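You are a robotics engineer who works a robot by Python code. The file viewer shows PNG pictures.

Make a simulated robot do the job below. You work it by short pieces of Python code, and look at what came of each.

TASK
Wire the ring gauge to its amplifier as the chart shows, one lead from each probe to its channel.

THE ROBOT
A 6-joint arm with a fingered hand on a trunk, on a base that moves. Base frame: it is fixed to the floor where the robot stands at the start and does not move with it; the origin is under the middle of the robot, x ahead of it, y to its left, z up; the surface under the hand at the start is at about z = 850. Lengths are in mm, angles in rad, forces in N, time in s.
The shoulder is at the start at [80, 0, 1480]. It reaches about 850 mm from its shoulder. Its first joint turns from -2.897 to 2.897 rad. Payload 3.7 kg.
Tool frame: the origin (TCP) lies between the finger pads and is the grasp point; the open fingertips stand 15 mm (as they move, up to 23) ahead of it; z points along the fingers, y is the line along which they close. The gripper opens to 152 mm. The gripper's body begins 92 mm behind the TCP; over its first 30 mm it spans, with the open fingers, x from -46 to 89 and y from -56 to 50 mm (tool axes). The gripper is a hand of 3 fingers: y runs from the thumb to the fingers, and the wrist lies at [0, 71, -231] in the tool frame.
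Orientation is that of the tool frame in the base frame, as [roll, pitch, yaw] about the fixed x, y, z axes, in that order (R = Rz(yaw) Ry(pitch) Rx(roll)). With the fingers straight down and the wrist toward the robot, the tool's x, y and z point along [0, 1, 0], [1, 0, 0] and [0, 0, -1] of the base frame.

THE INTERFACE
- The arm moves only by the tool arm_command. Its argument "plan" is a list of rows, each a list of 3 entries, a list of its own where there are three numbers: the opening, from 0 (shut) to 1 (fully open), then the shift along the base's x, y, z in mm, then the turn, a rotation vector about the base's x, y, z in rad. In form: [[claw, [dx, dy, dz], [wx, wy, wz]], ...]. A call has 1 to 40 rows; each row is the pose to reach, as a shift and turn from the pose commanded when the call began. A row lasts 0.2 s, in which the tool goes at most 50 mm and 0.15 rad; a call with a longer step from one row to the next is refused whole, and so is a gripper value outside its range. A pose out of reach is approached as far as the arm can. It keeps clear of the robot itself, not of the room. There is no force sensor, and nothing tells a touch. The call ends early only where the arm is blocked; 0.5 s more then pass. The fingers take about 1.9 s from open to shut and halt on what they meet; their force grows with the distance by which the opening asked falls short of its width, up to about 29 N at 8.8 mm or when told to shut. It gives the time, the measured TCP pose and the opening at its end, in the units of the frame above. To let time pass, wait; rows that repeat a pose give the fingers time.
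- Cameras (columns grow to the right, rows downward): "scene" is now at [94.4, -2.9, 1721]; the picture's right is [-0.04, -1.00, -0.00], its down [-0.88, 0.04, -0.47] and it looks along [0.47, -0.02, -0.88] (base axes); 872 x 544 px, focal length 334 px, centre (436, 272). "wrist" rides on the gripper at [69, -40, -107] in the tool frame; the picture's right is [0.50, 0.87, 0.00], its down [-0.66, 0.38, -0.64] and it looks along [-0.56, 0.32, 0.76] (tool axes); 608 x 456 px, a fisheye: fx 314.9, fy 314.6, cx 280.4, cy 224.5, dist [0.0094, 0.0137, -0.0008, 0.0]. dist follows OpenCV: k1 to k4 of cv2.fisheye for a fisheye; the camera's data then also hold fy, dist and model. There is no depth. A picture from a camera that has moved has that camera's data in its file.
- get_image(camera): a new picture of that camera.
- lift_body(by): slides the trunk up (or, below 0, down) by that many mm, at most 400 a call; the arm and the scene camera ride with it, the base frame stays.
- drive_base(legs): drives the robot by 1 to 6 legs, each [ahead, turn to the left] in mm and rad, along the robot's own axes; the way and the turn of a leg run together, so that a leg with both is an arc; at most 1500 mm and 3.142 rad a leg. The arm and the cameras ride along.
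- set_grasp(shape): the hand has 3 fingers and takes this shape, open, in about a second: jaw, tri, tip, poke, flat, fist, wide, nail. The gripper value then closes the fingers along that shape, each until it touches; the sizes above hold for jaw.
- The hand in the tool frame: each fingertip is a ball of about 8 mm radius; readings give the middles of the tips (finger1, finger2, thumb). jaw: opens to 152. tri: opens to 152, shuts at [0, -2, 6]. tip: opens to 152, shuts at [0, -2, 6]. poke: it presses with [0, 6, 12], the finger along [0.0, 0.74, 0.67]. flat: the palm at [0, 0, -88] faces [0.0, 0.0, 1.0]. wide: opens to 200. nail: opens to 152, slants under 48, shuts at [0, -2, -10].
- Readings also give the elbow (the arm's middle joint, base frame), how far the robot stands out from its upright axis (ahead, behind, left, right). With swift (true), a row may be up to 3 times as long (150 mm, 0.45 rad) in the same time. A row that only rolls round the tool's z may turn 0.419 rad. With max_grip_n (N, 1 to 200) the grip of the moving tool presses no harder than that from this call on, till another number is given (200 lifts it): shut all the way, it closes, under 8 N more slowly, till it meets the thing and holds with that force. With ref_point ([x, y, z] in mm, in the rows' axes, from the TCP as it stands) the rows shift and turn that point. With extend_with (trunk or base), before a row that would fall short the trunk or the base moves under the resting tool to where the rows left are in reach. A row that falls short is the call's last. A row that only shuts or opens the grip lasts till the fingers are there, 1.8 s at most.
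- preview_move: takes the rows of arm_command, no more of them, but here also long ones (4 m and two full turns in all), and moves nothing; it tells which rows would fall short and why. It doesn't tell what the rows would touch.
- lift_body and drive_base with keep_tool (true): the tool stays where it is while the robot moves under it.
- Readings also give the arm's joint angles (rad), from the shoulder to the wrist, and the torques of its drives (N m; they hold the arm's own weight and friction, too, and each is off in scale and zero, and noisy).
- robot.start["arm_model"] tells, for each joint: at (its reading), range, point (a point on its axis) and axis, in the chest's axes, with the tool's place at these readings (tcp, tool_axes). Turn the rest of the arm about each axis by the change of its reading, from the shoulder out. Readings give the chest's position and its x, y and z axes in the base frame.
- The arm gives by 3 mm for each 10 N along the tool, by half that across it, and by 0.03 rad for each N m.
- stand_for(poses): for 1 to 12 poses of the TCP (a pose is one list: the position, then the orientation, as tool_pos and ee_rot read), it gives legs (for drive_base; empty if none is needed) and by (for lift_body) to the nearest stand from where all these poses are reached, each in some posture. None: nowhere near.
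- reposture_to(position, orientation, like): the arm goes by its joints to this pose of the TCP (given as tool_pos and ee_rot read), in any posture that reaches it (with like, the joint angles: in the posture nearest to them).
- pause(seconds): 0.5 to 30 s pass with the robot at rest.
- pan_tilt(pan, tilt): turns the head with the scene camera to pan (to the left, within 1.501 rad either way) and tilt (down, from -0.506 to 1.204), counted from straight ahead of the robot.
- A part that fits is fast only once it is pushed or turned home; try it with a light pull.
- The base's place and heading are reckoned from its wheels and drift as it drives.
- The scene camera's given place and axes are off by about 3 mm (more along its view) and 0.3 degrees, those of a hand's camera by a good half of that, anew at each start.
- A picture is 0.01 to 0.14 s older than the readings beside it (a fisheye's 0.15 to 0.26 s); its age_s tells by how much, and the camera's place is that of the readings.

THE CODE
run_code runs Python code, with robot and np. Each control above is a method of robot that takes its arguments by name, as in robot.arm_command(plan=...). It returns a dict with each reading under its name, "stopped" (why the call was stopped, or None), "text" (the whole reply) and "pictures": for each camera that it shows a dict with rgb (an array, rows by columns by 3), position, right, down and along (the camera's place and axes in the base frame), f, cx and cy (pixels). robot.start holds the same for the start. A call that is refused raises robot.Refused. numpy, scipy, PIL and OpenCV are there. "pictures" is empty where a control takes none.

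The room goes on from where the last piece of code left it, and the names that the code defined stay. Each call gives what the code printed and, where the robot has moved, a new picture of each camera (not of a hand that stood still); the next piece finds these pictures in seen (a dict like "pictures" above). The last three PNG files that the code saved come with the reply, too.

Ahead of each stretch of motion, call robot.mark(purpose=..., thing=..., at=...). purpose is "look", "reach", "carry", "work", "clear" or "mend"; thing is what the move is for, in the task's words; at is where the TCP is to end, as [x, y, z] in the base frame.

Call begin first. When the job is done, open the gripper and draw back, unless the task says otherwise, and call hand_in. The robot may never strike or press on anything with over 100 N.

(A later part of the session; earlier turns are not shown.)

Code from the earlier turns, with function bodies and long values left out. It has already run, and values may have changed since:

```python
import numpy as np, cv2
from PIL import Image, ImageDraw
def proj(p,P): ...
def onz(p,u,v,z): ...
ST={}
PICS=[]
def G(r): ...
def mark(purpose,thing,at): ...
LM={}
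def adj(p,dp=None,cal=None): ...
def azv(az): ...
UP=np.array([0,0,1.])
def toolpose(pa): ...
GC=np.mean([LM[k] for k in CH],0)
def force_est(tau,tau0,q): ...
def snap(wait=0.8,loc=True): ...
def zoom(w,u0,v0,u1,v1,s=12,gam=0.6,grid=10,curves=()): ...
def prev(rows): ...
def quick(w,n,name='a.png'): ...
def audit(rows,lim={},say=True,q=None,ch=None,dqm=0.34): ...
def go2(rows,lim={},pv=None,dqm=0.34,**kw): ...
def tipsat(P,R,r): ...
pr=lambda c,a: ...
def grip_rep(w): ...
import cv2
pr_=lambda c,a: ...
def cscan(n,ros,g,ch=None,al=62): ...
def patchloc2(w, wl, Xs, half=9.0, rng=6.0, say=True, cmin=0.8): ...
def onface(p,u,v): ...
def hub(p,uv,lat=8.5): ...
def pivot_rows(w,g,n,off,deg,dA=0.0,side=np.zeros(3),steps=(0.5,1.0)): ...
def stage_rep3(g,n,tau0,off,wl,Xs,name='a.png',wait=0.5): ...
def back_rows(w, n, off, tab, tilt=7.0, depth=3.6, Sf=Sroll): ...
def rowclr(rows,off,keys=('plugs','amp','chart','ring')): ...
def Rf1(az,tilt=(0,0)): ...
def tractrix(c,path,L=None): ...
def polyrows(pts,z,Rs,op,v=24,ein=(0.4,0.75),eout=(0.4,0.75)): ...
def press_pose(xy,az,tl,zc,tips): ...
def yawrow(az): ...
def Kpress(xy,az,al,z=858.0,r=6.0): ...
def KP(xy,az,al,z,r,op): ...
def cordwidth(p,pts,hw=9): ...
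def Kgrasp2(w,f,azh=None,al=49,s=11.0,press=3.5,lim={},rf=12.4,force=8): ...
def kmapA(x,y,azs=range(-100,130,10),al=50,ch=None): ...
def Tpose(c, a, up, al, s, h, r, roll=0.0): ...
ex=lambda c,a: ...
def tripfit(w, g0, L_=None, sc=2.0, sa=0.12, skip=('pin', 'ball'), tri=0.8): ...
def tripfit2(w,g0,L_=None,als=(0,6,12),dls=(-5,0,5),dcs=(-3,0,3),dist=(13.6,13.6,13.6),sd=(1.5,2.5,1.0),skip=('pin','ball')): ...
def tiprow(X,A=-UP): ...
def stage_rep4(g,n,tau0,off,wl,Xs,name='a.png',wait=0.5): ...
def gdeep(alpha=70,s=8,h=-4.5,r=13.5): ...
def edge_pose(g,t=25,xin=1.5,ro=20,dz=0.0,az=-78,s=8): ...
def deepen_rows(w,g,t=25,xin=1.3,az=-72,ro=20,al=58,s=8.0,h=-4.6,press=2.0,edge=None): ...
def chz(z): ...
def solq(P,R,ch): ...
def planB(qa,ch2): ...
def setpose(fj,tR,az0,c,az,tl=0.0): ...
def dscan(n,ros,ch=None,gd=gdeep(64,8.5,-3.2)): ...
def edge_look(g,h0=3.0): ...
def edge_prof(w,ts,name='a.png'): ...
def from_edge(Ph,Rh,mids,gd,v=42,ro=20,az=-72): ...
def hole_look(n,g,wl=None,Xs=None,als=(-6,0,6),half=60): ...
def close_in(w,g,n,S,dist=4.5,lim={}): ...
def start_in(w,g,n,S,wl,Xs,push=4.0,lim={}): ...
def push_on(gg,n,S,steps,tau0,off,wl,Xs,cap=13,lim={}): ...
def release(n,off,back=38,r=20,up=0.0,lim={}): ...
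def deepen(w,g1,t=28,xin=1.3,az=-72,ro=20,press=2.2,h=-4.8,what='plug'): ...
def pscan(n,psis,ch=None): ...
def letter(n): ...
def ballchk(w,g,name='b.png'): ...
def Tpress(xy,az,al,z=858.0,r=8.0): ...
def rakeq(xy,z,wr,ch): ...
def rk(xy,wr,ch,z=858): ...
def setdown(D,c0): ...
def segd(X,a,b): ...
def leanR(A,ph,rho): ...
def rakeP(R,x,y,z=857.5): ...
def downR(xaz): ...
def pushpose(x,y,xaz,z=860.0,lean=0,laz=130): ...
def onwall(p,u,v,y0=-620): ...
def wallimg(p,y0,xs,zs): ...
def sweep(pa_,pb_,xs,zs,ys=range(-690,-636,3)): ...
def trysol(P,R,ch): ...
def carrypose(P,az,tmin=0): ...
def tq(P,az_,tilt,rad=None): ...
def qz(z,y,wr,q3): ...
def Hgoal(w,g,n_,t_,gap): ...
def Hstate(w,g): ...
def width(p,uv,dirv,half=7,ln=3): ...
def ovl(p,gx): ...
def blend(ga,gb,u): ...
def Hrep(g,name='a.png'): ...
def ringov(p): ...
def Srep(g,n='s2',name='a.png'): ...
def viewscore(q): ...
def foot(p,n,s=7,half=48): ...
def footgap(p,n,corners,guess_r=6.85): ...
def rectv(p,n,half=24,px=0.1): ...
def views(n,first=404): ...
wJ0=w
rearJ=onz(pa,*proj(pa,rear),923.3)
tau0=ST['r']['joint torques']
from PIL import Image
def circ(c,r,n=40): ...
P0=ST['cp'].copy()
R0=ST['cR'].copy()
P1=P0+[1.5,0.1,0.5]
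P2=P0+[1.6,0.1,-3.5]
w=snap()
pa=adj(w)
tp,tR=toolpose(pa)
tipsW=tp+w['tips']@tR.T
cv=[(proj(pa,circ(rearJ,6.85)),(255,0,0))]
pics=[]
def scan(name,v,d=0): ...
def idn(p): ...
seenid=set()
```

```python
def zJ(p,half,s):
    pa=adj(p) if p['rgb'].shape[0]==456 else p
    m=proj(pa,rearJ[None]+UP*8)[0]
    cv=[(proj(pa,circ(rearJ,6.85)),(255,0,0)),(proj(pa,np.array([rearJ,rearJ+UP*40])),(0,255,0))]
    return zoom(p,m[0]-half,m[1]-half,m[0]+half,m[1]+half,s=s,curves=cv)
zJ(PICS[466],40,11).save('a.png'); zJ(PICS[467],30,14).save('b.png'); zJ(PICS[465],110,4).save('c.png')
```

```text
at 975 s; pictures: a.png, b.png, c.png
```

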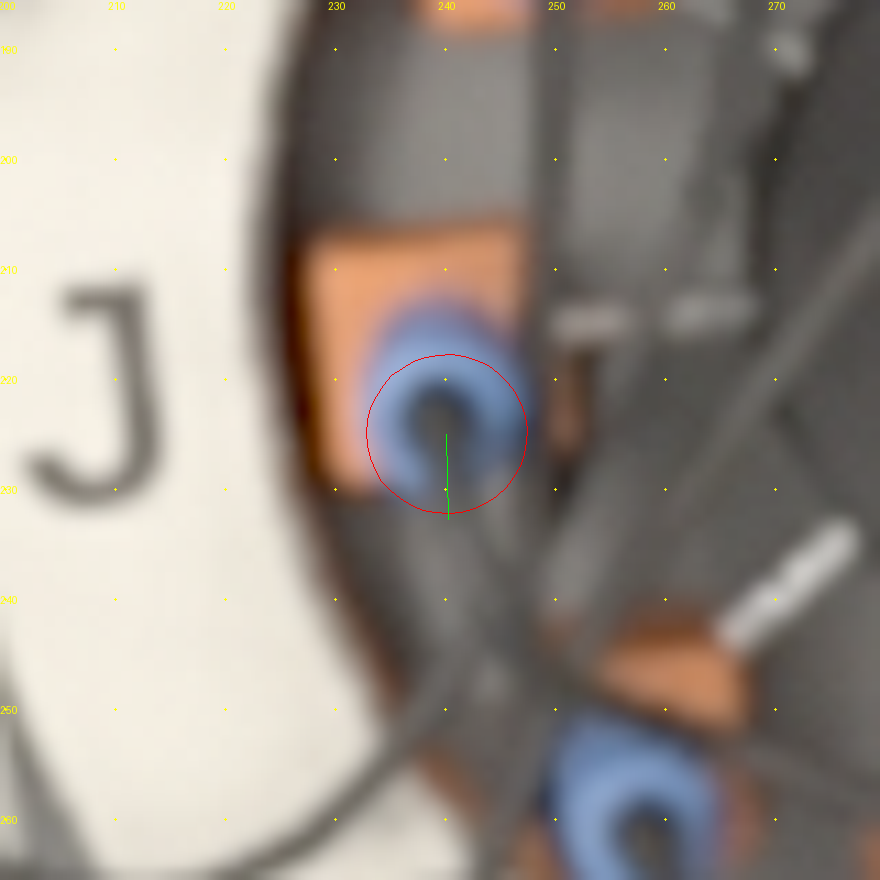

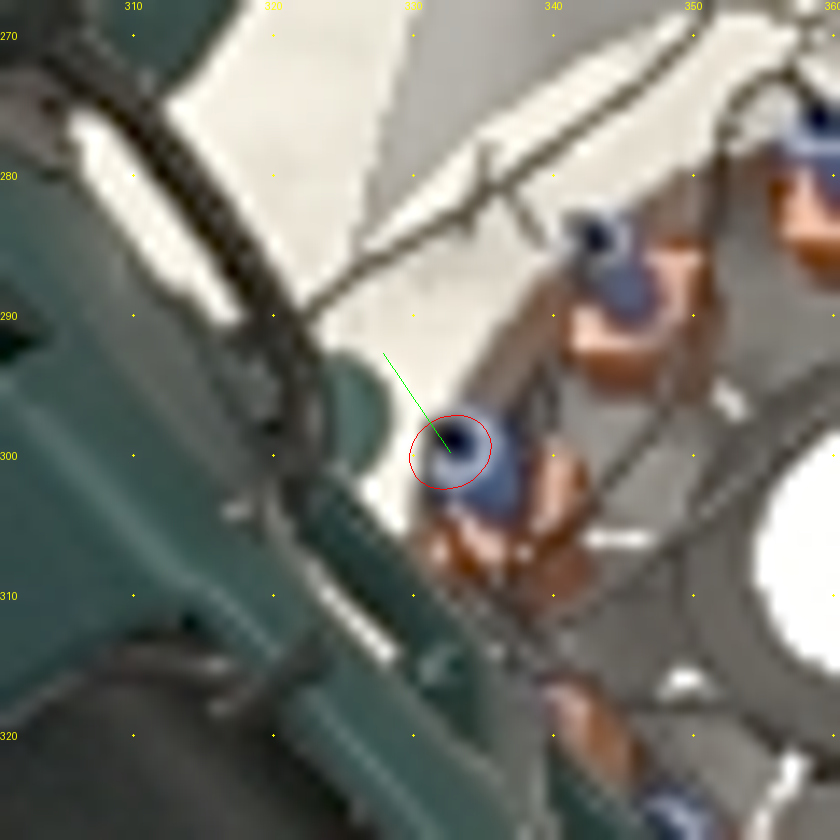

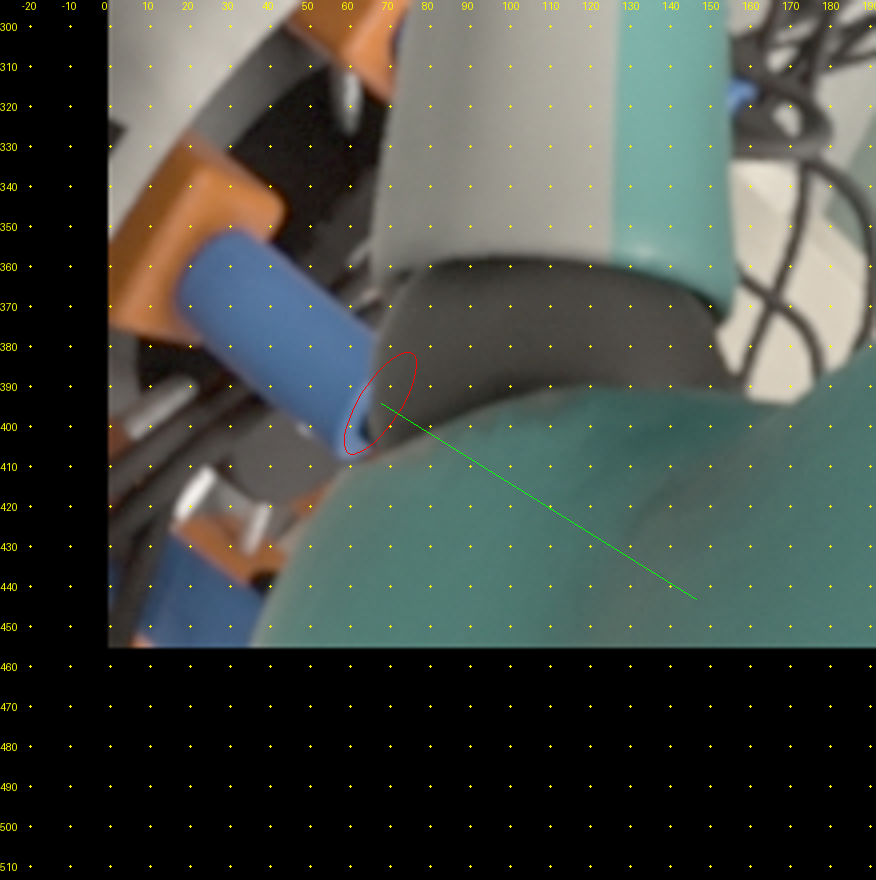

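```python
from scipy.interpolate import interp1d
pA=adj(PICS[466]); pB=adj(wJ0)
offA=proj(pA,rearJ[None])[0]-np.array([239.6,223.8])
cA=np.array([(240,227),(240.7,231),(242,235.5),(244.5,241),(248,246),(253,249),(260,251.5),(270,254),(280,258)])+offA
cB=np.array([(275,172),(276,182),(279,194),(283,202),(287,205),(295,202),(303,198.5),(315,200),(335,208),(360,230)])
tB=np.linspace(0,len(cB)-1,300); CB=interp1d(np.arange(len(cB)),cB,axis=0)(tB)
for uv in cA:
    zs=np.arange(895,975,0.25); X=np.array([onz(pA,uv[0],uv[1],z) for z in zs]); m=proj(pB,X)
    d=np.linalg.norm(m[:,None]-CB[None],axis=2).min(1); i=d.argmin(); e=X[i]-rearJ
    print(uv.round(1),X[i].round(1),'res %.1f'%d[i],'d %.1f az %.0f h %.1f'%(np.hypot(*e[:2]),np.degrees(np.arctan2(e[1],e[0]))%360,e[2]))
print(LM['H'],LM['K'],GC)
```

```text
[240.5 228.2] [489.6 304.9 932.5] res 0.0 d 1.5 az 176 h 9.2
[241.2 232.2] [486.5 305.1 936.2] res 0.0 d 4.6 az 176 h 13.0
[242.5 236.7] [482.5 305.  937.8] res 0.1 d 8.6 az 179 h 14.5
[245.  242.2] [477.5 304.1 940. ] res 0.1 d 13.6 az 183 h 16.7
[248.5 247.2] [471.9 302.4 938.5] res 0.1 d 19.3 az 187 h 15.2
[253.5 250.2] [465.5 298.9 928.2] res 0.1 d 26.2 az 193 h 5.0
[260.5 252.7] [458.4 293.2 916.8] res 0.1 d 34.7 az 200 h -6.5
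[270.5 255.2] [452.9 284.4 915.2] res 0.1 d 43.3 az 208 h -8.0
[280.5 259.2] [446.  275.8 914.8] res 0.2 d 53.6 az 213 h -8.5
[449.07 295.98 896.24] [530.04 282.77 896.26] [482.76 231.58 893.89]
at 975 s; pictures: none, as the robot has not moved
```

```python
P0=ST['cp'].copy(); R0=ST['cR'].copy()
def Rz_(a): 
    c,s_=np.cos(a),np.sin(a); return np.array([[c,-s_,0],[s_,c,0],[0,0,1.]])
zs=[10,19,22,23,23,23,23,22,20]; ya=[0,3,11,19.5,28,36.5,45,53.5,62]
zs+=[17]; ya+=[68]
rows=[(P0+UP*z,Rz_(np.radians(a))@R0,G(21)) for z,a in zip(zs,ya)]
audit(rows,{'plugs':0})
print(prev(rows))
```

```text
rows 10 q end [-0.42  0.38  1.61  0.75 -1.93  1.8 ] q5 -1.93..-1.39 q6 1.80..2.85 elbow 0.60 {'plugs': (10, 22, 0)}
every row is in reach
fingertips at the last pose, as now bent (base frame): [[510.0, 303.0, 949.0], [482.0, 289.0, 950.0], [484.0, 322.0, 949.0]]
at 975 s; pictures: scene, wrist
```

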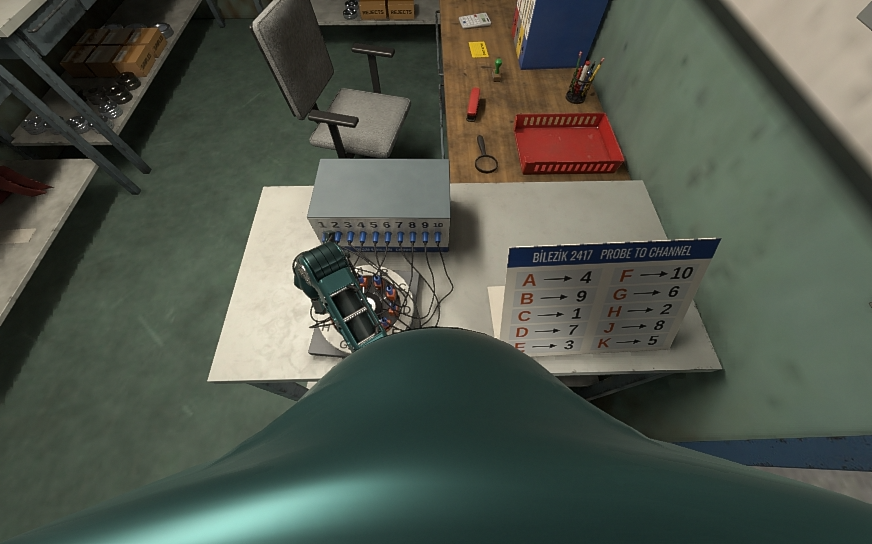

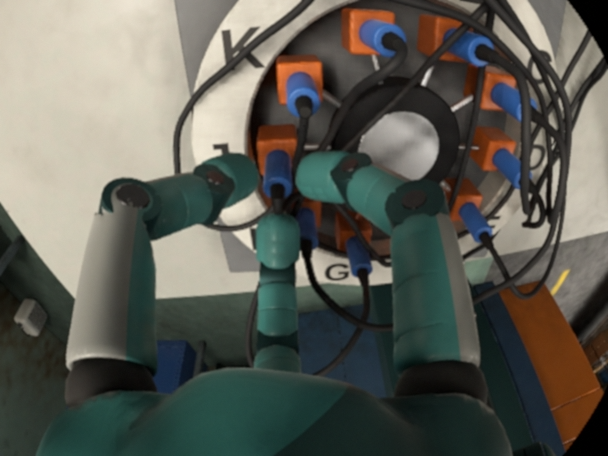

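```python
zs=[10,19,22,23,23,23,23,22,20,18]; ya=[0,3,11,19.5,28,36.5,45,53.5,61,65]
rows=[(P0+UP*z,Rz_(np.radians(a))@R0,G(21)) for z,a in zip(zs,ya)]
mark('mend','plug in probe J',rows[-1][0])
go2(rows,{'plugs':0},pv=False,max_grip_n=12)
w=snap(); wJ3=w; grip_rep(w)
patchloc2(w,wJ0,[letter('J'),letter('K'),letter('H')],cmin=0.8)
pa=adj(w); tp,tR=toolpose(pa); print(ST['cp'],ST['p'],tp); tipsW=tp+w['tips']@tR.T; print(tipsW)
m=proj(pa,rearJ[None])[0]
cv=[(proj(pa,circ(rearJ,6.85)),(255,0,0))]
zoom(w,m[0]-60,m[1]-60,m[0]+70,m[1]+70,s=7,curves=cv).save('a.png')
```

```text
rows 10 q end [-0.42  0.37  1.63  0.75 -1.9   1.85] q5 -1.90..-1.39 q6 1.85..2.85 elbow 0.60 {'plugs': (10, 22, 0)}
gap 26.6 r [19.98 20.6  20.9 ] z [6.  5.8 5.3] half 18.11
[495.3 330.3 894.2] corr 0.81 [0.25 0.75]
[549.  303.3 894.3] corr 0.93 [-0.5  0.5]
[436.1 320.8 894.2] corr 0.40 [1.5 3. ]
loc ['_0', '_1'] [ 0.14 -0.29  0.37] [-0.7 -0.1  0.6] res [0.62 0.38]
[493.21 305.44 953.84] [493.5 304.5 954.4] [492.24 304.32 955.21]
[[512.08 301.83 949.25]
 [480.2  287.61 949.42]
 [484.21 323.61 949.85]]
at 977 s; pictures: scene, wrist, a.png
```

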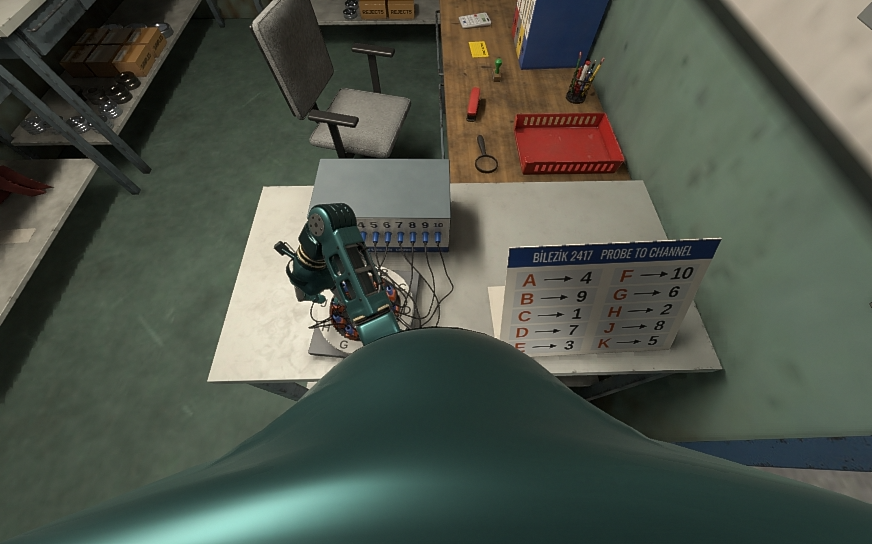

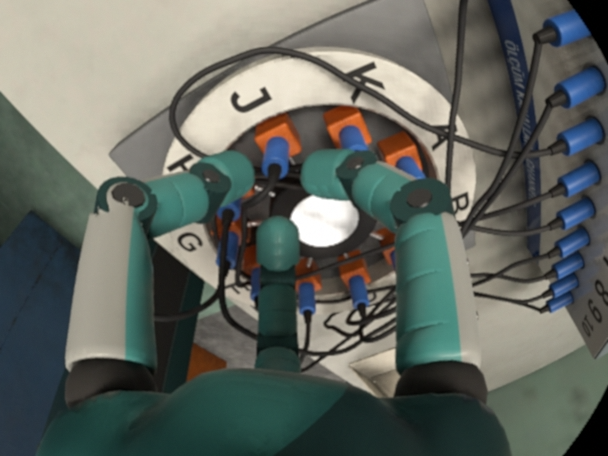

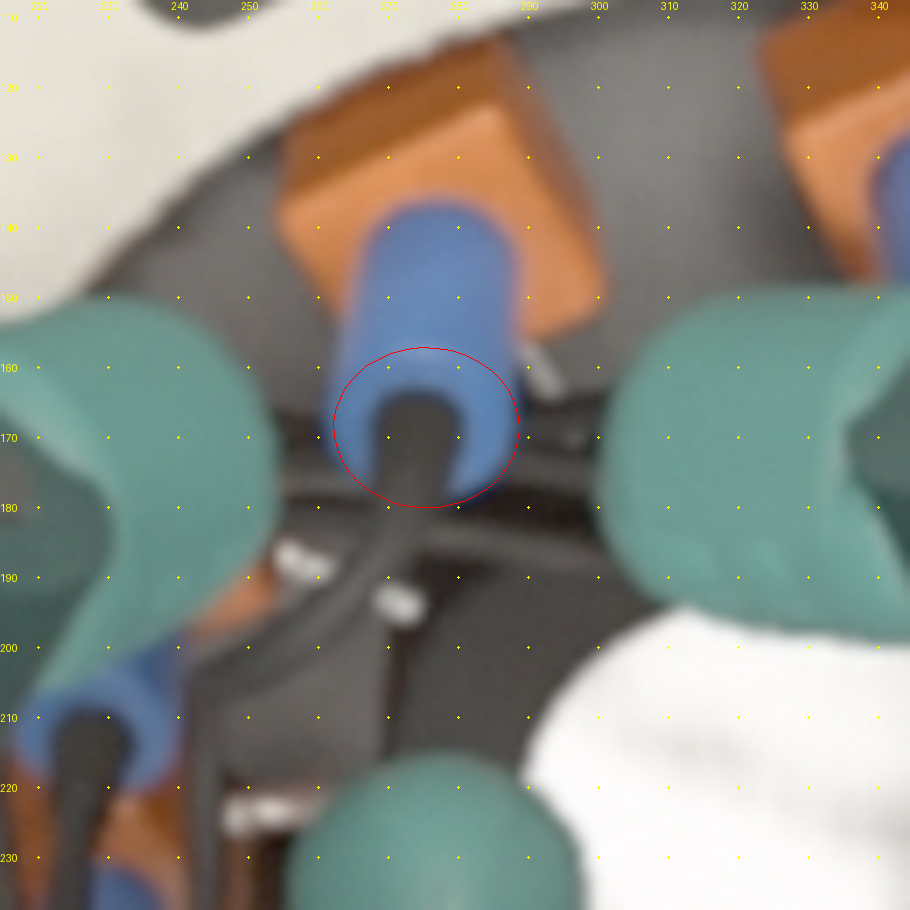

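```python
footgap(wJ3,'J',[(253.5,137.5),(285.2,122),(301.3,149.5)])
pa=adj(wJ3)
C=np.array([onz(pa,*uv,896.25) for uv in [(253.5,137.5),(285.2,122),(301.3,149.5)]]); cenJ=(C[0]+C[2])/2; print(cenJ)
for z in (922,923.3,924.5): print(z,onz(pa,274.3,168.3,z))
hh=quick(wJ3,'J')
```

```text
J sides [20.7 20.1] block-LM [1.2 3.1] gap 4.7 sideways 0.3 el 65 n 14
[493.02 305.65 896.25]
922 [490.35 304.86 922.  ]
923.3 [490.82 305.44 923.3 ]
924.5 [491.25 305.97 924.5 ]
Traceback (most recent call last):
  File "code728", line 5, in <module>
    hh=quick(wJ3,'J')
  File "code151", line 15, in quick
    L_=[]; o=[seatfit(w,n,dp,asig=4,say=False,W=(3,2,1.4)) for dp in (9.5,6.5,3.5)]; f_=max(o,key=score); hh=seatfit(w,n,f_['depth'],a0=f_['a'],asig=4,name=L_,W=(2,1.4))
              ~~~~~~~^^^^^^^^^^^^^^^^^^^^^^^^^^^^^^^^^^^^^
  File "code108", line 9, in seatfit
    f=fit3(w,pa,LM[n]+A*(depth-DM['pr'])-a0*h,a0,prior=prior,name=name,pose=toolpose(pa),plane=(LM[n],nn),W=W)
  File "code106", line 11, in psamples
    for ph in d(np.linspace(-68,68,13)):
              ~^^^^^^^^^^^^^^^^^^^^^^^^
TypeError: 'numpy.ndarray' object is not callable
at 977 s; pictures: none, as the robot has not moved
```

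```python
d=np.radians
def circ(c,r,n=UP,N=40):
    n=np.asarray(n,float); e1=np.cross(n,[1,0,0] if abs(n[0])<0.9 else [0,1,0]); e1/=np.linalg.norm(e1); e2=np.cross(n,e1)
    a=np.linspace(0,2*np.pi,N); return np.asarray(c,float)+r*np.cos(a)[:,None]*e1+r*np.sin(a)[:,None]*e2
try: hh=quick(wJ3,'J',name='b.png')
except Exception as ex: print('quick',ex)
P0=ST['cp'].copy(); R0=ST['cR'].copy(); PJ=P0+[0.0,1.2,-18]
rows=[(P0+[0,0.8,-8],R0,G(21)),(P0+[0,1.2,-15],R0,G(20)),(PJ,R0,G(18)),(PJ,R0,G(11.8))]
mark('mend','plug in probe J',PJ-UP*10)
go2(rows,{'plugs':-15,'ring':-12},pv=False,max_grip_n=14)
w=snap(); wJ4=w; grip_rep(w)
patchloc2(w,wJ3,[letter('J'),letter('K')],cmin=0.8)
pa=adj(w); tp,tR=toolpose(pa); print(ST['cp'],ST['p'],tp); tipsW=tp+w['tips']@tR.T; print(tipsW)
tau0=ST['r']['joint torques']; print(tau0)
m=proj(pa,rearJ[None])[0]
zoom(w,m[0]-60,m[1]-70,m[0]+70,m[1]+60,s=7).save('a.png')
```

```text
J: tip depth 14.1 right -0.4 down 0.1; tilt right -4.8 down -4.1; rms 0.70 n 24 [1.6 1.3]
rows 4 q end [-0.42  0.35  1.58  0.73 -1.85  1.81] q5 -1.88..-1.85 q6 1.81..1.83 elbow 0.76 {'ring': (27, 27, 2), 'plugs': (-4, 17, 3)}
gap 9.5 r [7.52 8.66 9.5 ] z [3.7 3.6 3.4] half 7.97
[495.3 330.3 894.2] corr 0.99 [-0.75 -1.  ]
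[549.  303.3 894.3] corr 0.99 [ 0.25 -1.25]
loc ['_0', '_1'] [ 0.07  0.46 -1.12] [ 1.  -0.3 -0.3] res [0.39 0.58]
[493.21 306.64 935.84] [492.4 305.6 937.7] [492.6  306.13 937.62]
[[500.08 305.37 933.92]
 [487.53 299.1  934.02]
 [489.09 314.96 934.2 ]]
[0.44, 13.04, -0.52, 5.02, 0.39, 0.31, 0.06]
at 979 s; pictures: scene, wrist, b.png, a.png
```

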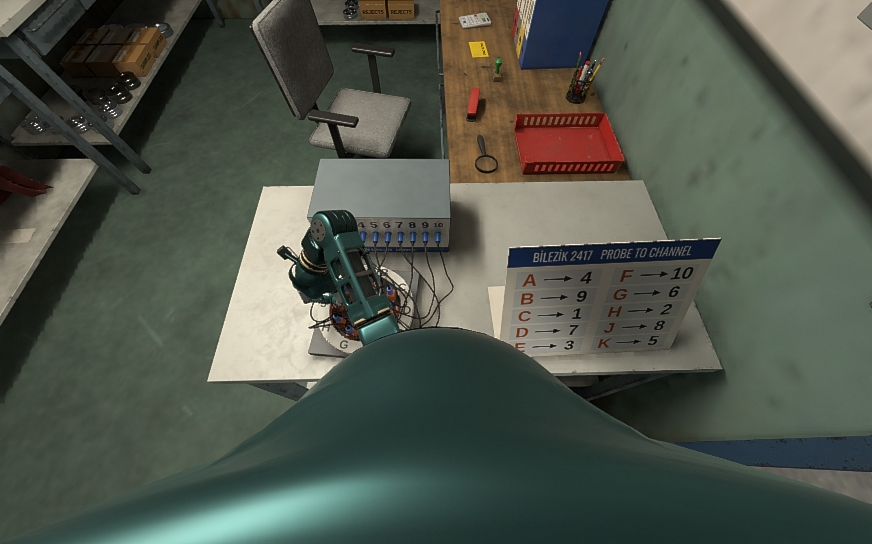

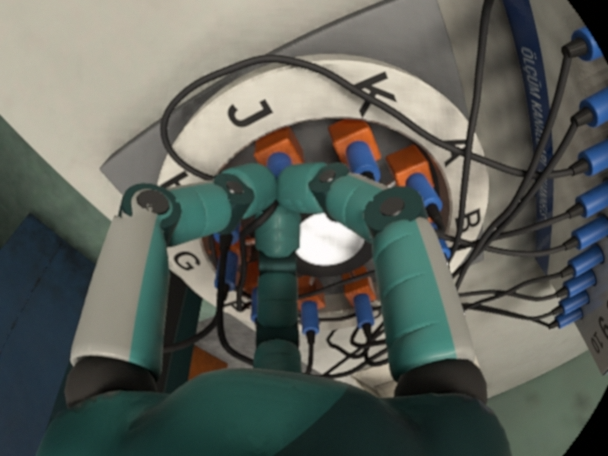

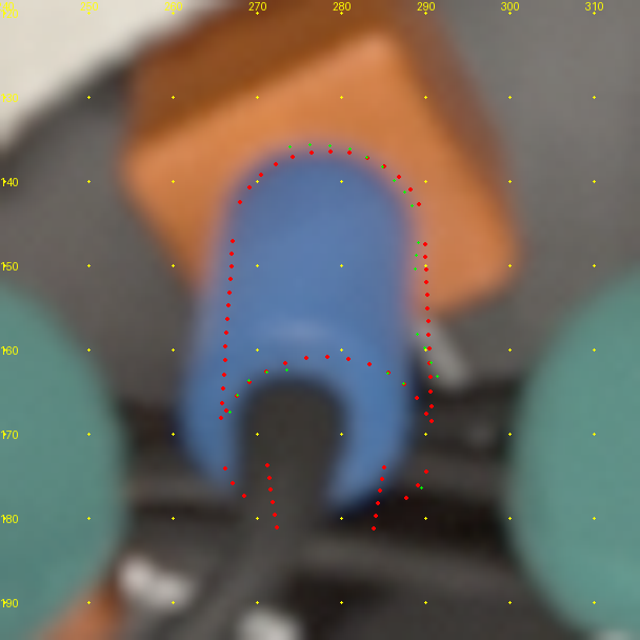

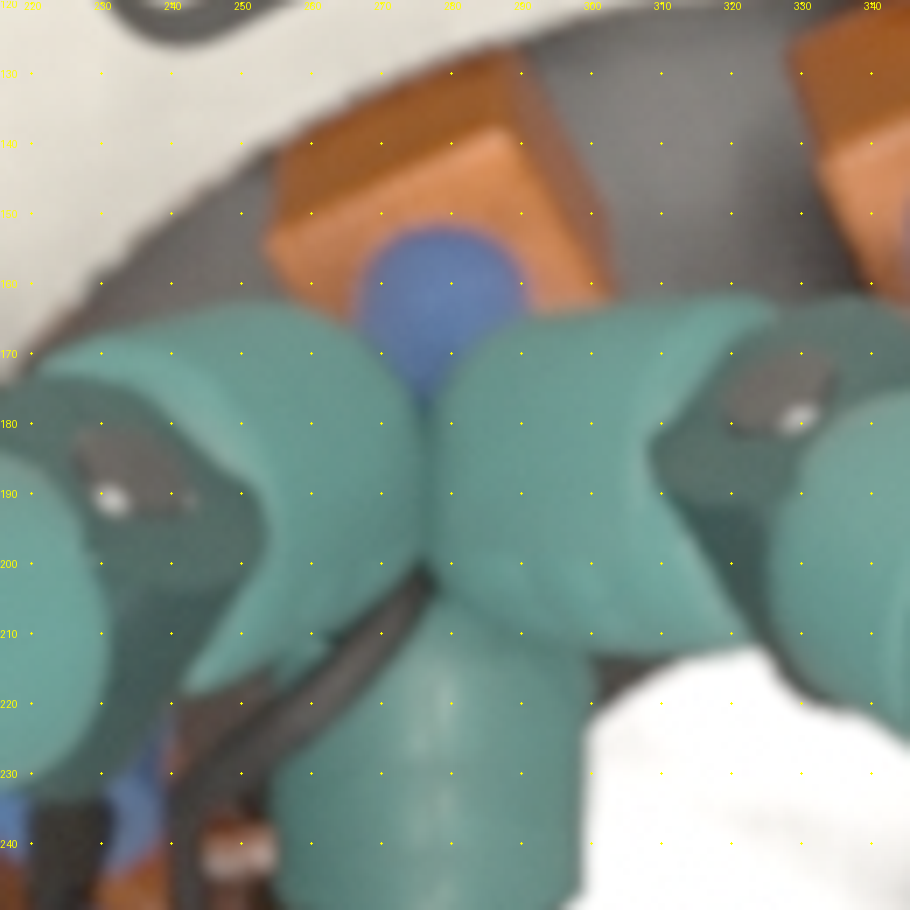

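```python
PJ=ST['cp'].copy(); RJ2=ST['cR'].copy()
def prep(name='a.png'):
    global w
    w=snap(); grip_rep(w); patchloc2(w,wJ3,[letter('J'),letter('K')],cmin=0.8,say=False)
    pa=adj(w); tp,tR=toolpose(pa); print('cmd',ST['cp'],'read',ST['p'],'cam',tp); print('tips',(tp+w['tips']@tR.T).mean(0))
    print('force',force_est(ST['r']['joint torques'],tau0,ST['q']))
    m=proj(pa,cenJ[None])[0]
    zoom(w,m[0]-45,m[1]-45,m[0]+45,m[1]+55,s=9,curves=[(proj(pa,circ(cenJ,6.85)),(0,255,0))]).save(name); return w
mark('mend','plug in probe J',PJ-UP*10)
go2([(PJ+[0.2,-0.2,-3.5],RJ2,ST['cg']),(PJ+[0.3,-0.4,-7],RJ2,ST['cg'])],{'plugs':-15,'ring':-12},pv=False,max_grip_n=14)
wJ5=prep()
pa=adj(wJ4); m=proj(pa,cenJ[None])[0]
zoom(wJ4,m[0]-45,m[1]-45,m[0]+45,m[1]+55,s=9,curves=[(proj(pa,circ(cenJ,6.85)),(0,255,0))]).save('b.png')
```

```text
rows 2 q end [-0.42  0.35  1.56  0.73 -1.84  1.79] q5 -1.84..-1.84 q6 1.79..1.80 elbow 0.75 {'ring': (20, 27, 1), 'plugs': (-4, 17, 0)}
gap 9.1 r [ 7.52  8.66 10.21] z [3.7 3.6 4.6] half 8.13
cmd [493.51 306.24 928.84] read [493.3 305.9 934.9] cam [493.26 305.85 935.63]
tips [492.61 306.34 931.66]
force [ 0.17  0.01 -9.51]
at 980 s; pictures: scene, wrist, a.png, b.png
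```

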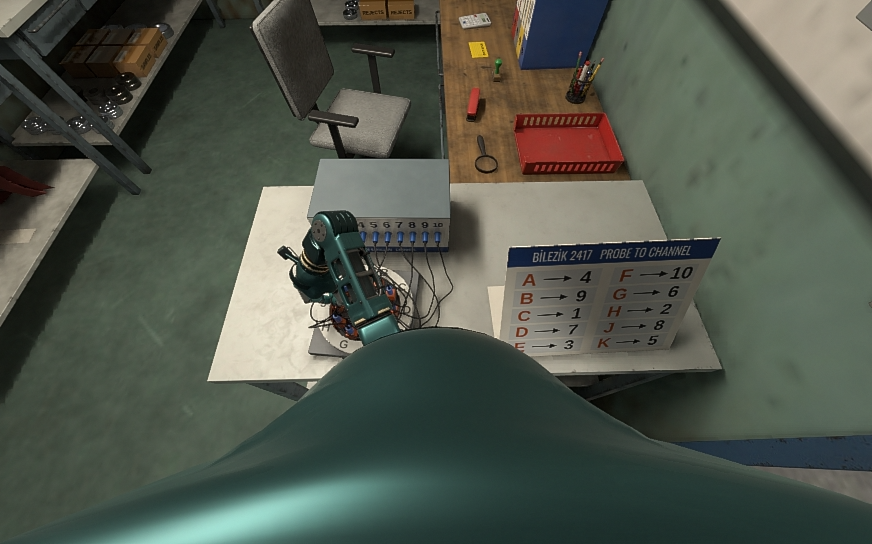

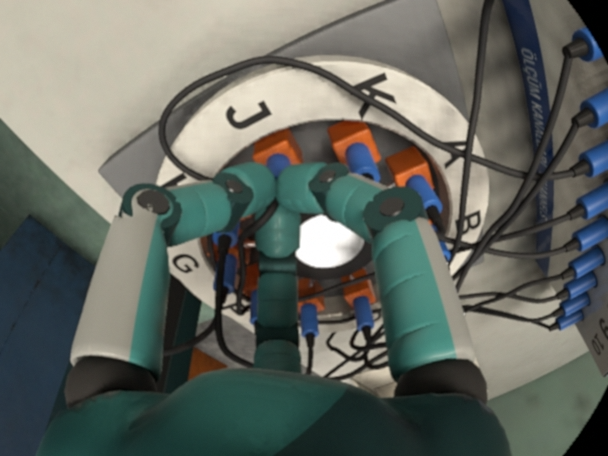

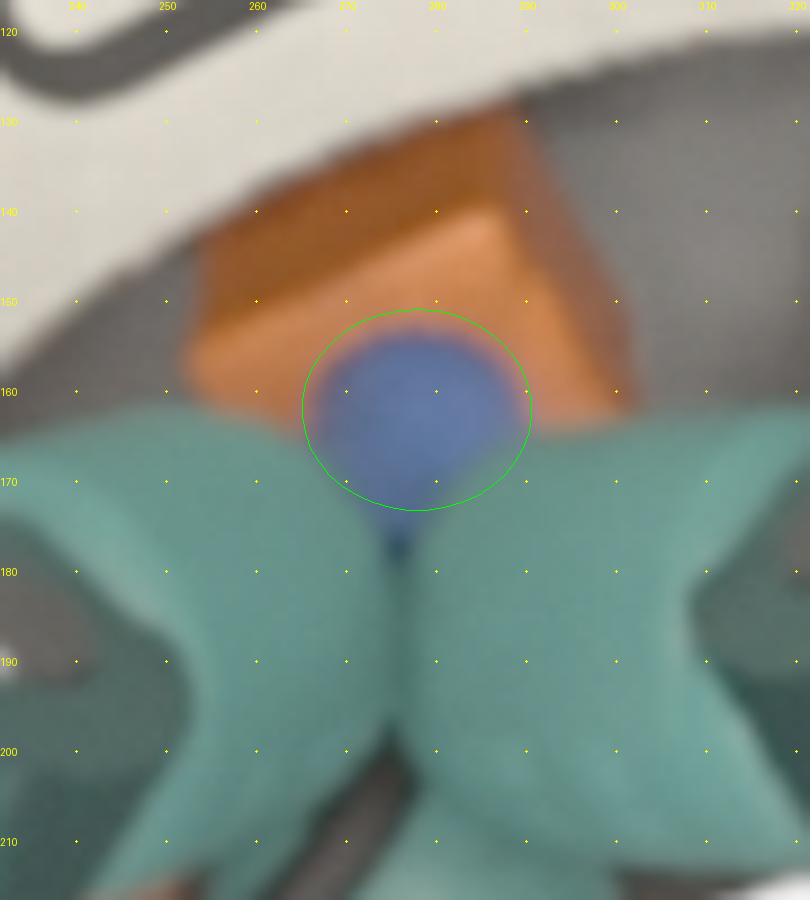

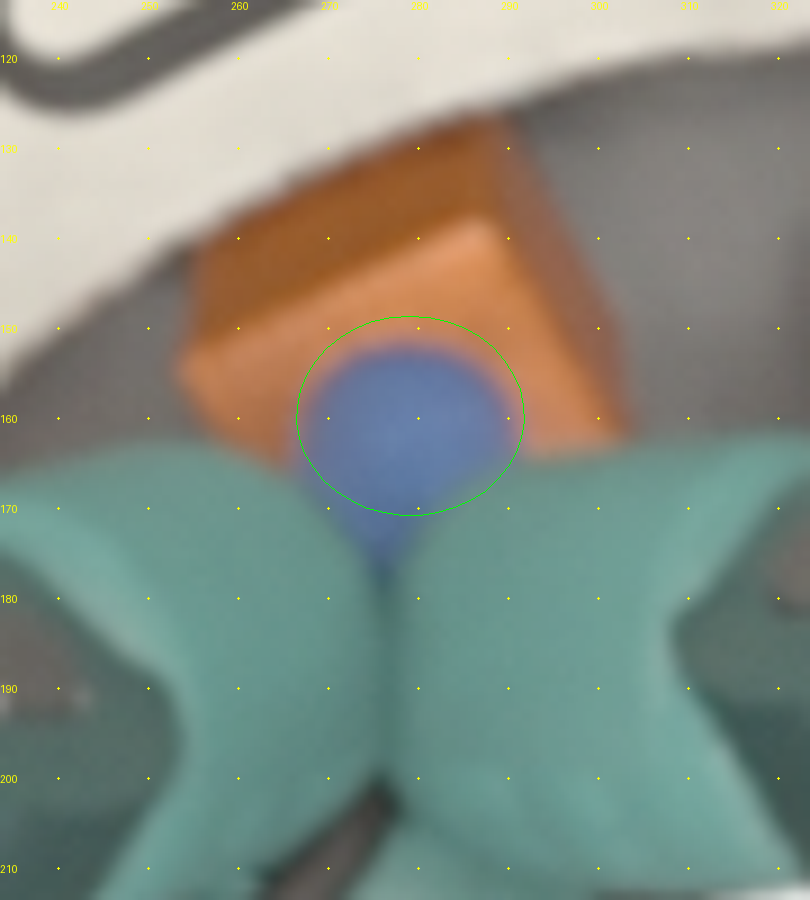

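```python
go2([(PJ+[0.3,-0.5,-9.2],RJ2,ST['cg']),(PJ+[0.3,-0.6,-11.2],RJ2,ST['cg'])],{'plugs':-15,'ring':-12},pv=False,max_grip_n=16)
wJ6=prep()
```

```text
rows 2 q end [-0.42  0.35  1.54  0.73 -1.82  1.77] q5 -1.82..-1.82 q6 1.77..1.78 elbow 0.75 {'ring': (16, 27, 1), 'plugs': (-6, 17, 1)}
gap 9.9 r [ 7.52  9.17 10.21] z [3.7 2.6 4.6] half 8.25
cmd [493.51 306.04 924.64] read [493.9 304.5 935.1] cam [492.83 304.77 933.56]
tips [491.95 305.22 929.92]
force [  0.89   1.62 -16.22]
at 981 s; pictures: scene, wrist, a.png
```

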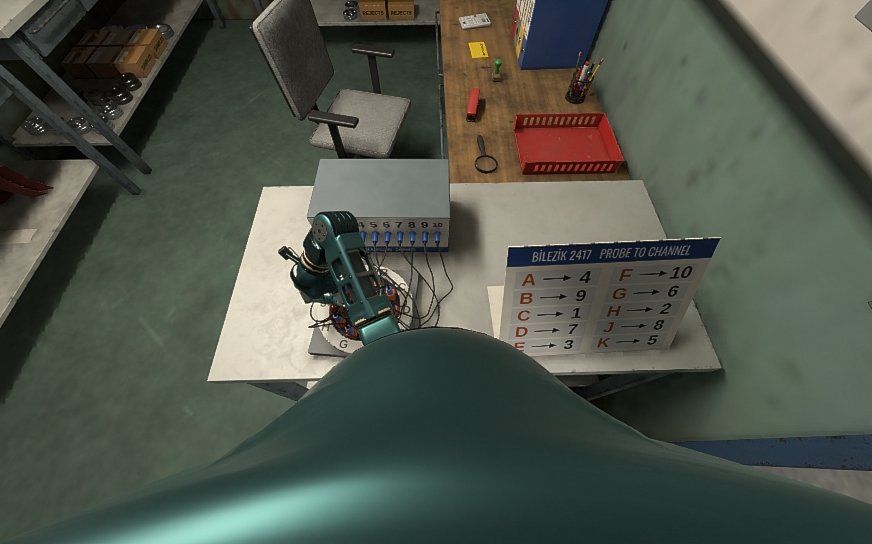

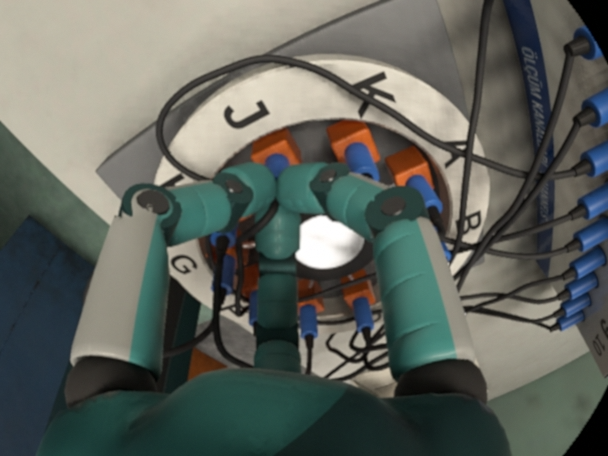

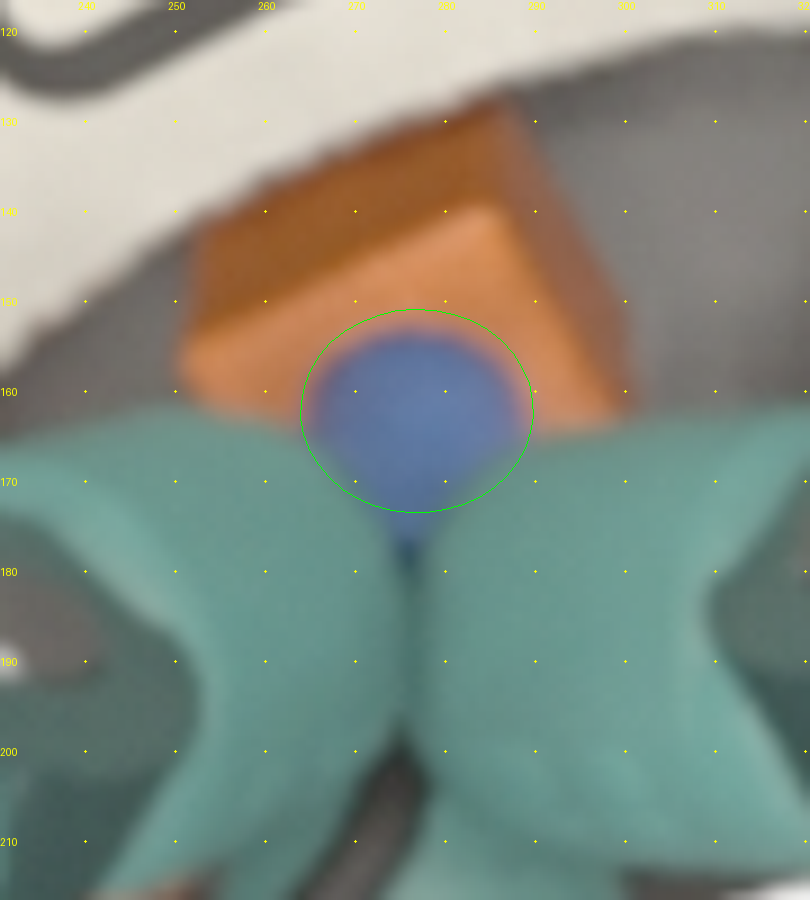

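```python
def avgpic(w0,n=6):
    ims=[robot.get_image(camera='wrist')['pictures']['wrist']['rgb'].astype(float) for i in range(n)]
    return np.mean(ims+[w0['rgb'].astype(float)],0)
wJ6['rgb0']=wJ6['rgb'].copy(); wJ6['rgb']=avgpic(wJ6).round().astype(np.uint8)
def rect2(p,c,half=18,s=12):
    pa=adj(p); gx=np.arange(-half,half,1/s); GX,GY=np.meshgrid(gx,gx)
    v=pa['position']-c; a0=np.arctan2(v[1],v[0]); e2=-azv(a0); e1=np.cross(e2,-UP)*-1
    X=c+GX.ravel()[:,None]*e1+GY.ravel()[:,None]*e2; m=proj(pa,X).astype(np.float32)
    I=cv2.remap(p['rgb'],m[:,0].reshape(GX.shape),m[:,1].reshape(GX.shape),cv2.INTER_CUBIC)
    return Image.fromarray(((I/255.)**0.7*255).astype(np.uint8))
L=[rect2(wJ3,cenJ),rect2(wJ4,cenJ),rect2(wJ6,cenJ),rect2(wJ3,LM['K']+[1,3,0]),rect2(wJ6,LM['K']+[1,3,0]),rect2(wJ6,LM['A']+[1,3,0])]
W_=L[0].size[0]; T=Image.new('RGB',(W_*3,W_*2))
for k,im in enumerate(L): T.paste(im,((k%3)*W_,(k//3)*W_))
T.save('a.png'); print(W_)
```

```text
432
at 981 s; pictures: a.png
```

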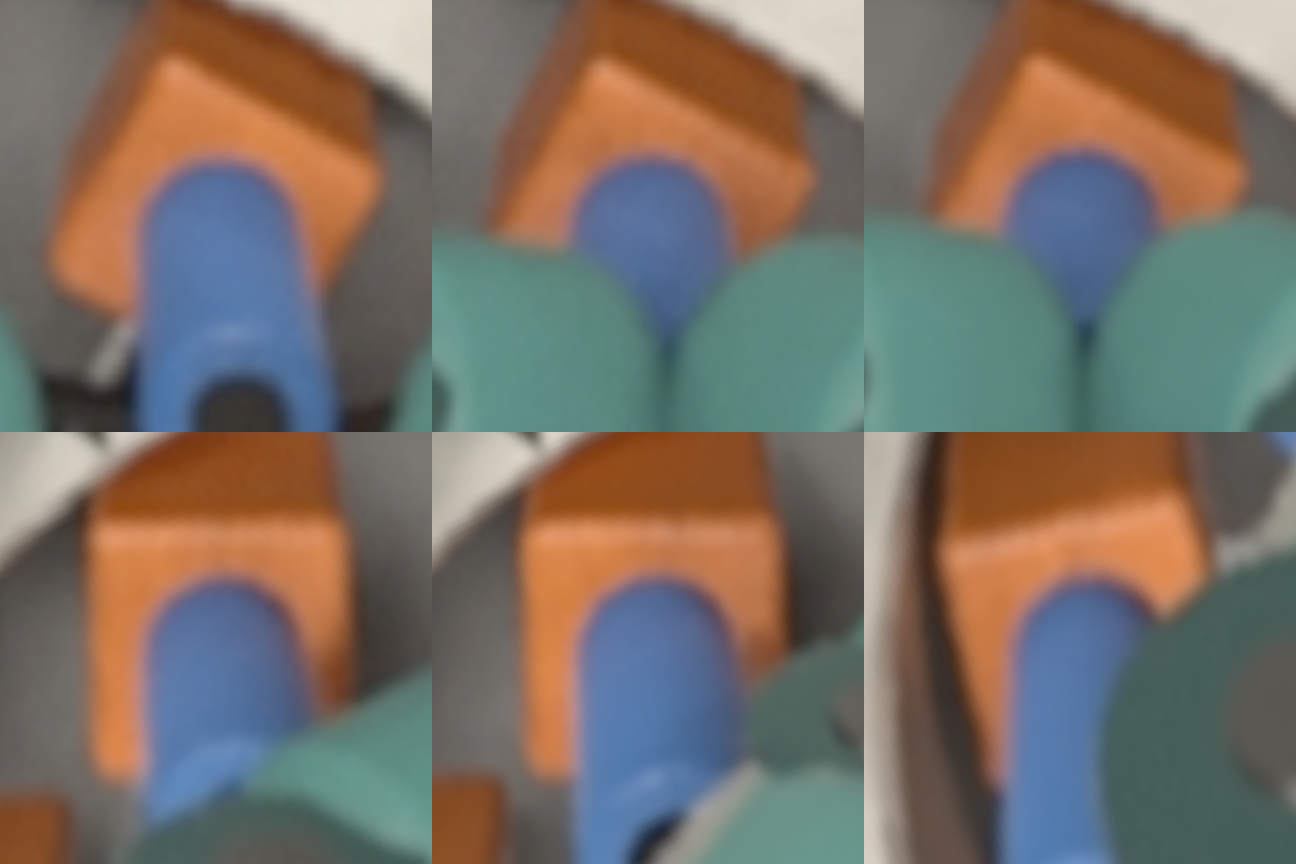

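```python
rows=[(PJ+[0.3,-0.4,-6.5],RJ2,ST['cg']),(PJ+[0.2,-0.2,-3.2],RJ2,G(14)),(PJ+[0.2,-0.2,-2.2],RJ2,G(21)),(PJ+[0.1,-0.2,-1.0],RJ2,G(21)),(PJ+[0,-0.5,8],RJ2,G(22)),(PJ+[0,-1.2,18],RJ2,G(22))]
mark('clear','plug in probe J',rows[-1][0])
go2(rows,{'plugs':-15,'ring':-12},pv=False,max_grip_n=12)
w=snap(); wJ7=w; grip_rep(w); patchloc2(w,wJ3,[letter('J'),letter('K')],cmin=0.8)
wJ7['rgb']=avgpic(wJ7).round().astype(np.uint8)
def zz(p):
    pa=adj(p); m=proj(pa,cenJ[None])[0]
    return zoom(p,m[0]-35,m[1]-30,m[0]+35,m[1]+55,s=9,curves=[(proj(pa,circ(cenJ,6.6)),(0,255,0)),(proj(pa,circ(cenJ+UP*25.7,6.6)),(255,255,0))])
a_,b_=zz(wJ3),zz(wJ7); T=Image.new('RGB',(a_.size[0]*2,a_.size[1])); T.paste(a_,(0,0)); T.paste(b_,(a_.size[0],0)); T.save('a.png')
```

```text
rows 6 q end [-0.42  0.38  1.61  0.74 -1.89  1.85] q5 -1.89..-1.83 q6 1.79..1.85 elbow 0.77 {'ring': (21, 27, 0), 'plugs': (-4, 17, 0)}
gap 28.6 r [21.82 22.3  22.22] z [5.6 6.  6.3] half 19.48
[495.3 330.3 894.2] corr 1.00 [ 0.25 -0.75]
[549.  303.3 894.3] corr 0.99 [ 1.25 -1.  ]
loc ['_0', '_1'] [-0.49  0.39 -0.49] [ 0.9  0.6 -0.6] res [0.31 1.08]
at 983 s; pictures: scene, wrist, a.png
```

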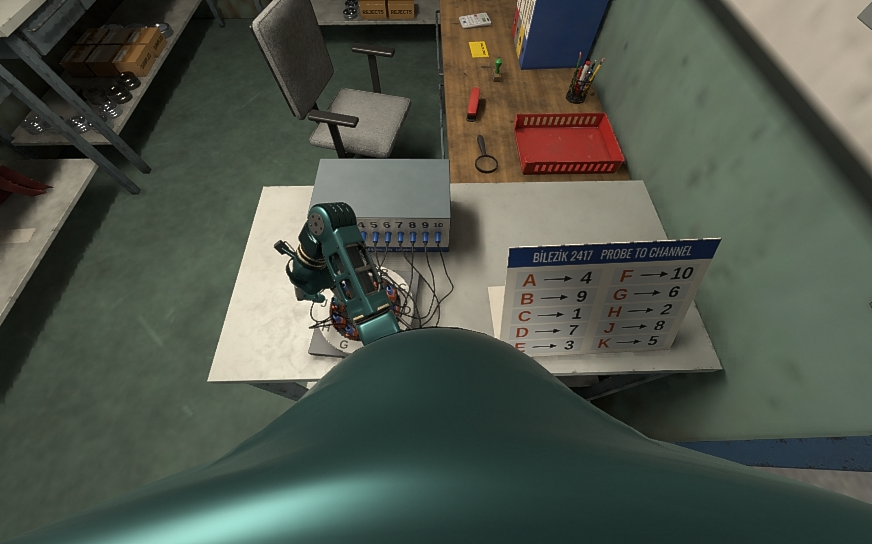

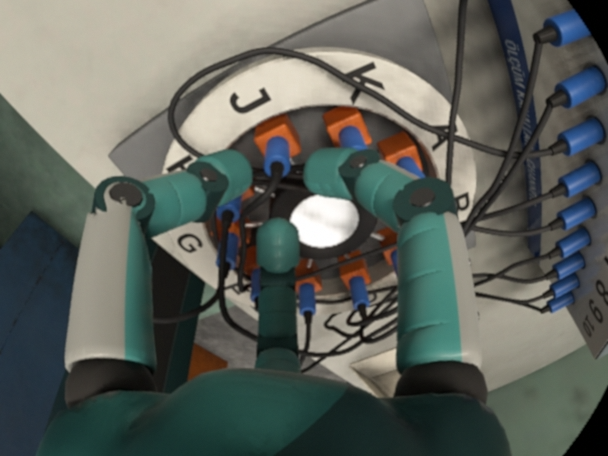

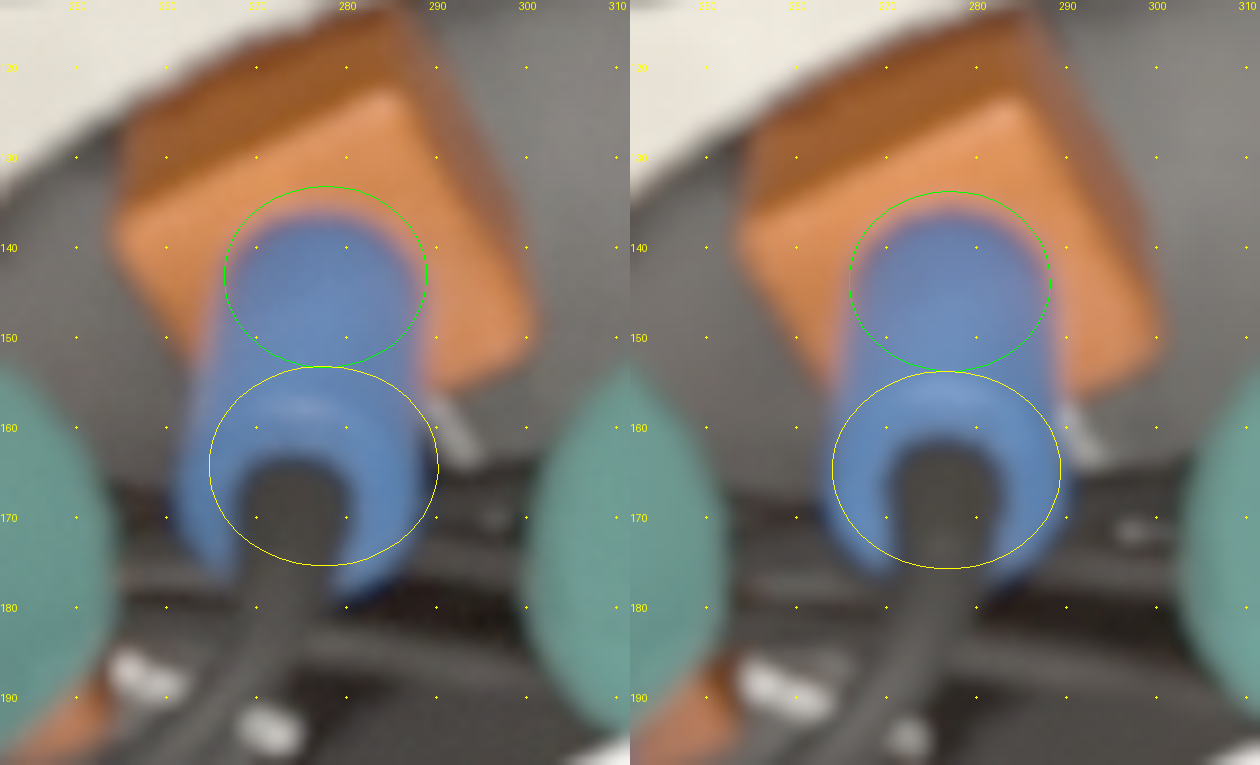

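```python
def tiltv(p,n,s=7,off=(1.0,2.5,0)):
    pa=adj(p); c=LM[n]+np.array(off); X=c+UP*13; v=X-pa['position']; v/=np.linalg.norm(v); r_=np.cross(v,UP); r_/=np.linalg.norm(r_); u_=np.cross(r_,v)
    a=np.arange(-17,17,1/s); b=np.arange(24,-22,-1/s); A_,B_=np.meshgrid(a,b)
    uv=proj(pa,(X+A_[...,None]*r_+B_[...,None]*u_).reshape(-1,3)).astype(np.float32)
    I=cv2.remap(p['rgb'],uv[:,0].reshape(A_.shape),uv[:,1].reshape(A_.shape),cv2.INTER_CUBIC)
    im=Image.fromarray(((I/255.)**0.65*255).astype(np.uint8)); Dr=ImageDraw.Draw(im)
    def T(P):
        P=np.atleast_2d(P); w_=P-pa['position']; t=((X-pa['position'])@v)/(w_@v); Q=pa['position']+w_*t[:,None]-X
        return [((q@r_+17)*s,(24-q@u_)*s) for q in Q]
    Dr.line(T(circ(c,6.7)),fill=(0,255,0)); Dr.line(T(circ(c+UP*25.7,6.7)),fill=(255,255,0))
    Dr.text((3,3),'%s %s az%.0f'%(n,p['id'],np.degrees(np.arctan2(-v[1],-v[0]))),fill=(255,0,0)); return im
def sheet(L,name,nc=5):
    w_,h_=L[0].size; T=Image.new('RGB',(w_*nc,h_*(-(-len(L)//nc))))
    for k,im in enumerate(L): T.paste(im,((k%nc)*w_,(k//nc)*h_))
    T.save(name)
sheet([tiltv(wJ0,n) for n in 'ABCDEFGHJK'],'a.png')
sheet([tiltv(wJ7,n) for n in 'ABCDEFGHJK'],'b.png')
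sheet([tiltv(PICS[466],n) for n in 'ABCDEFGHJK'],'c.png')
```

```text
at 983 s; pictures: a.png, b.png, c.png
```

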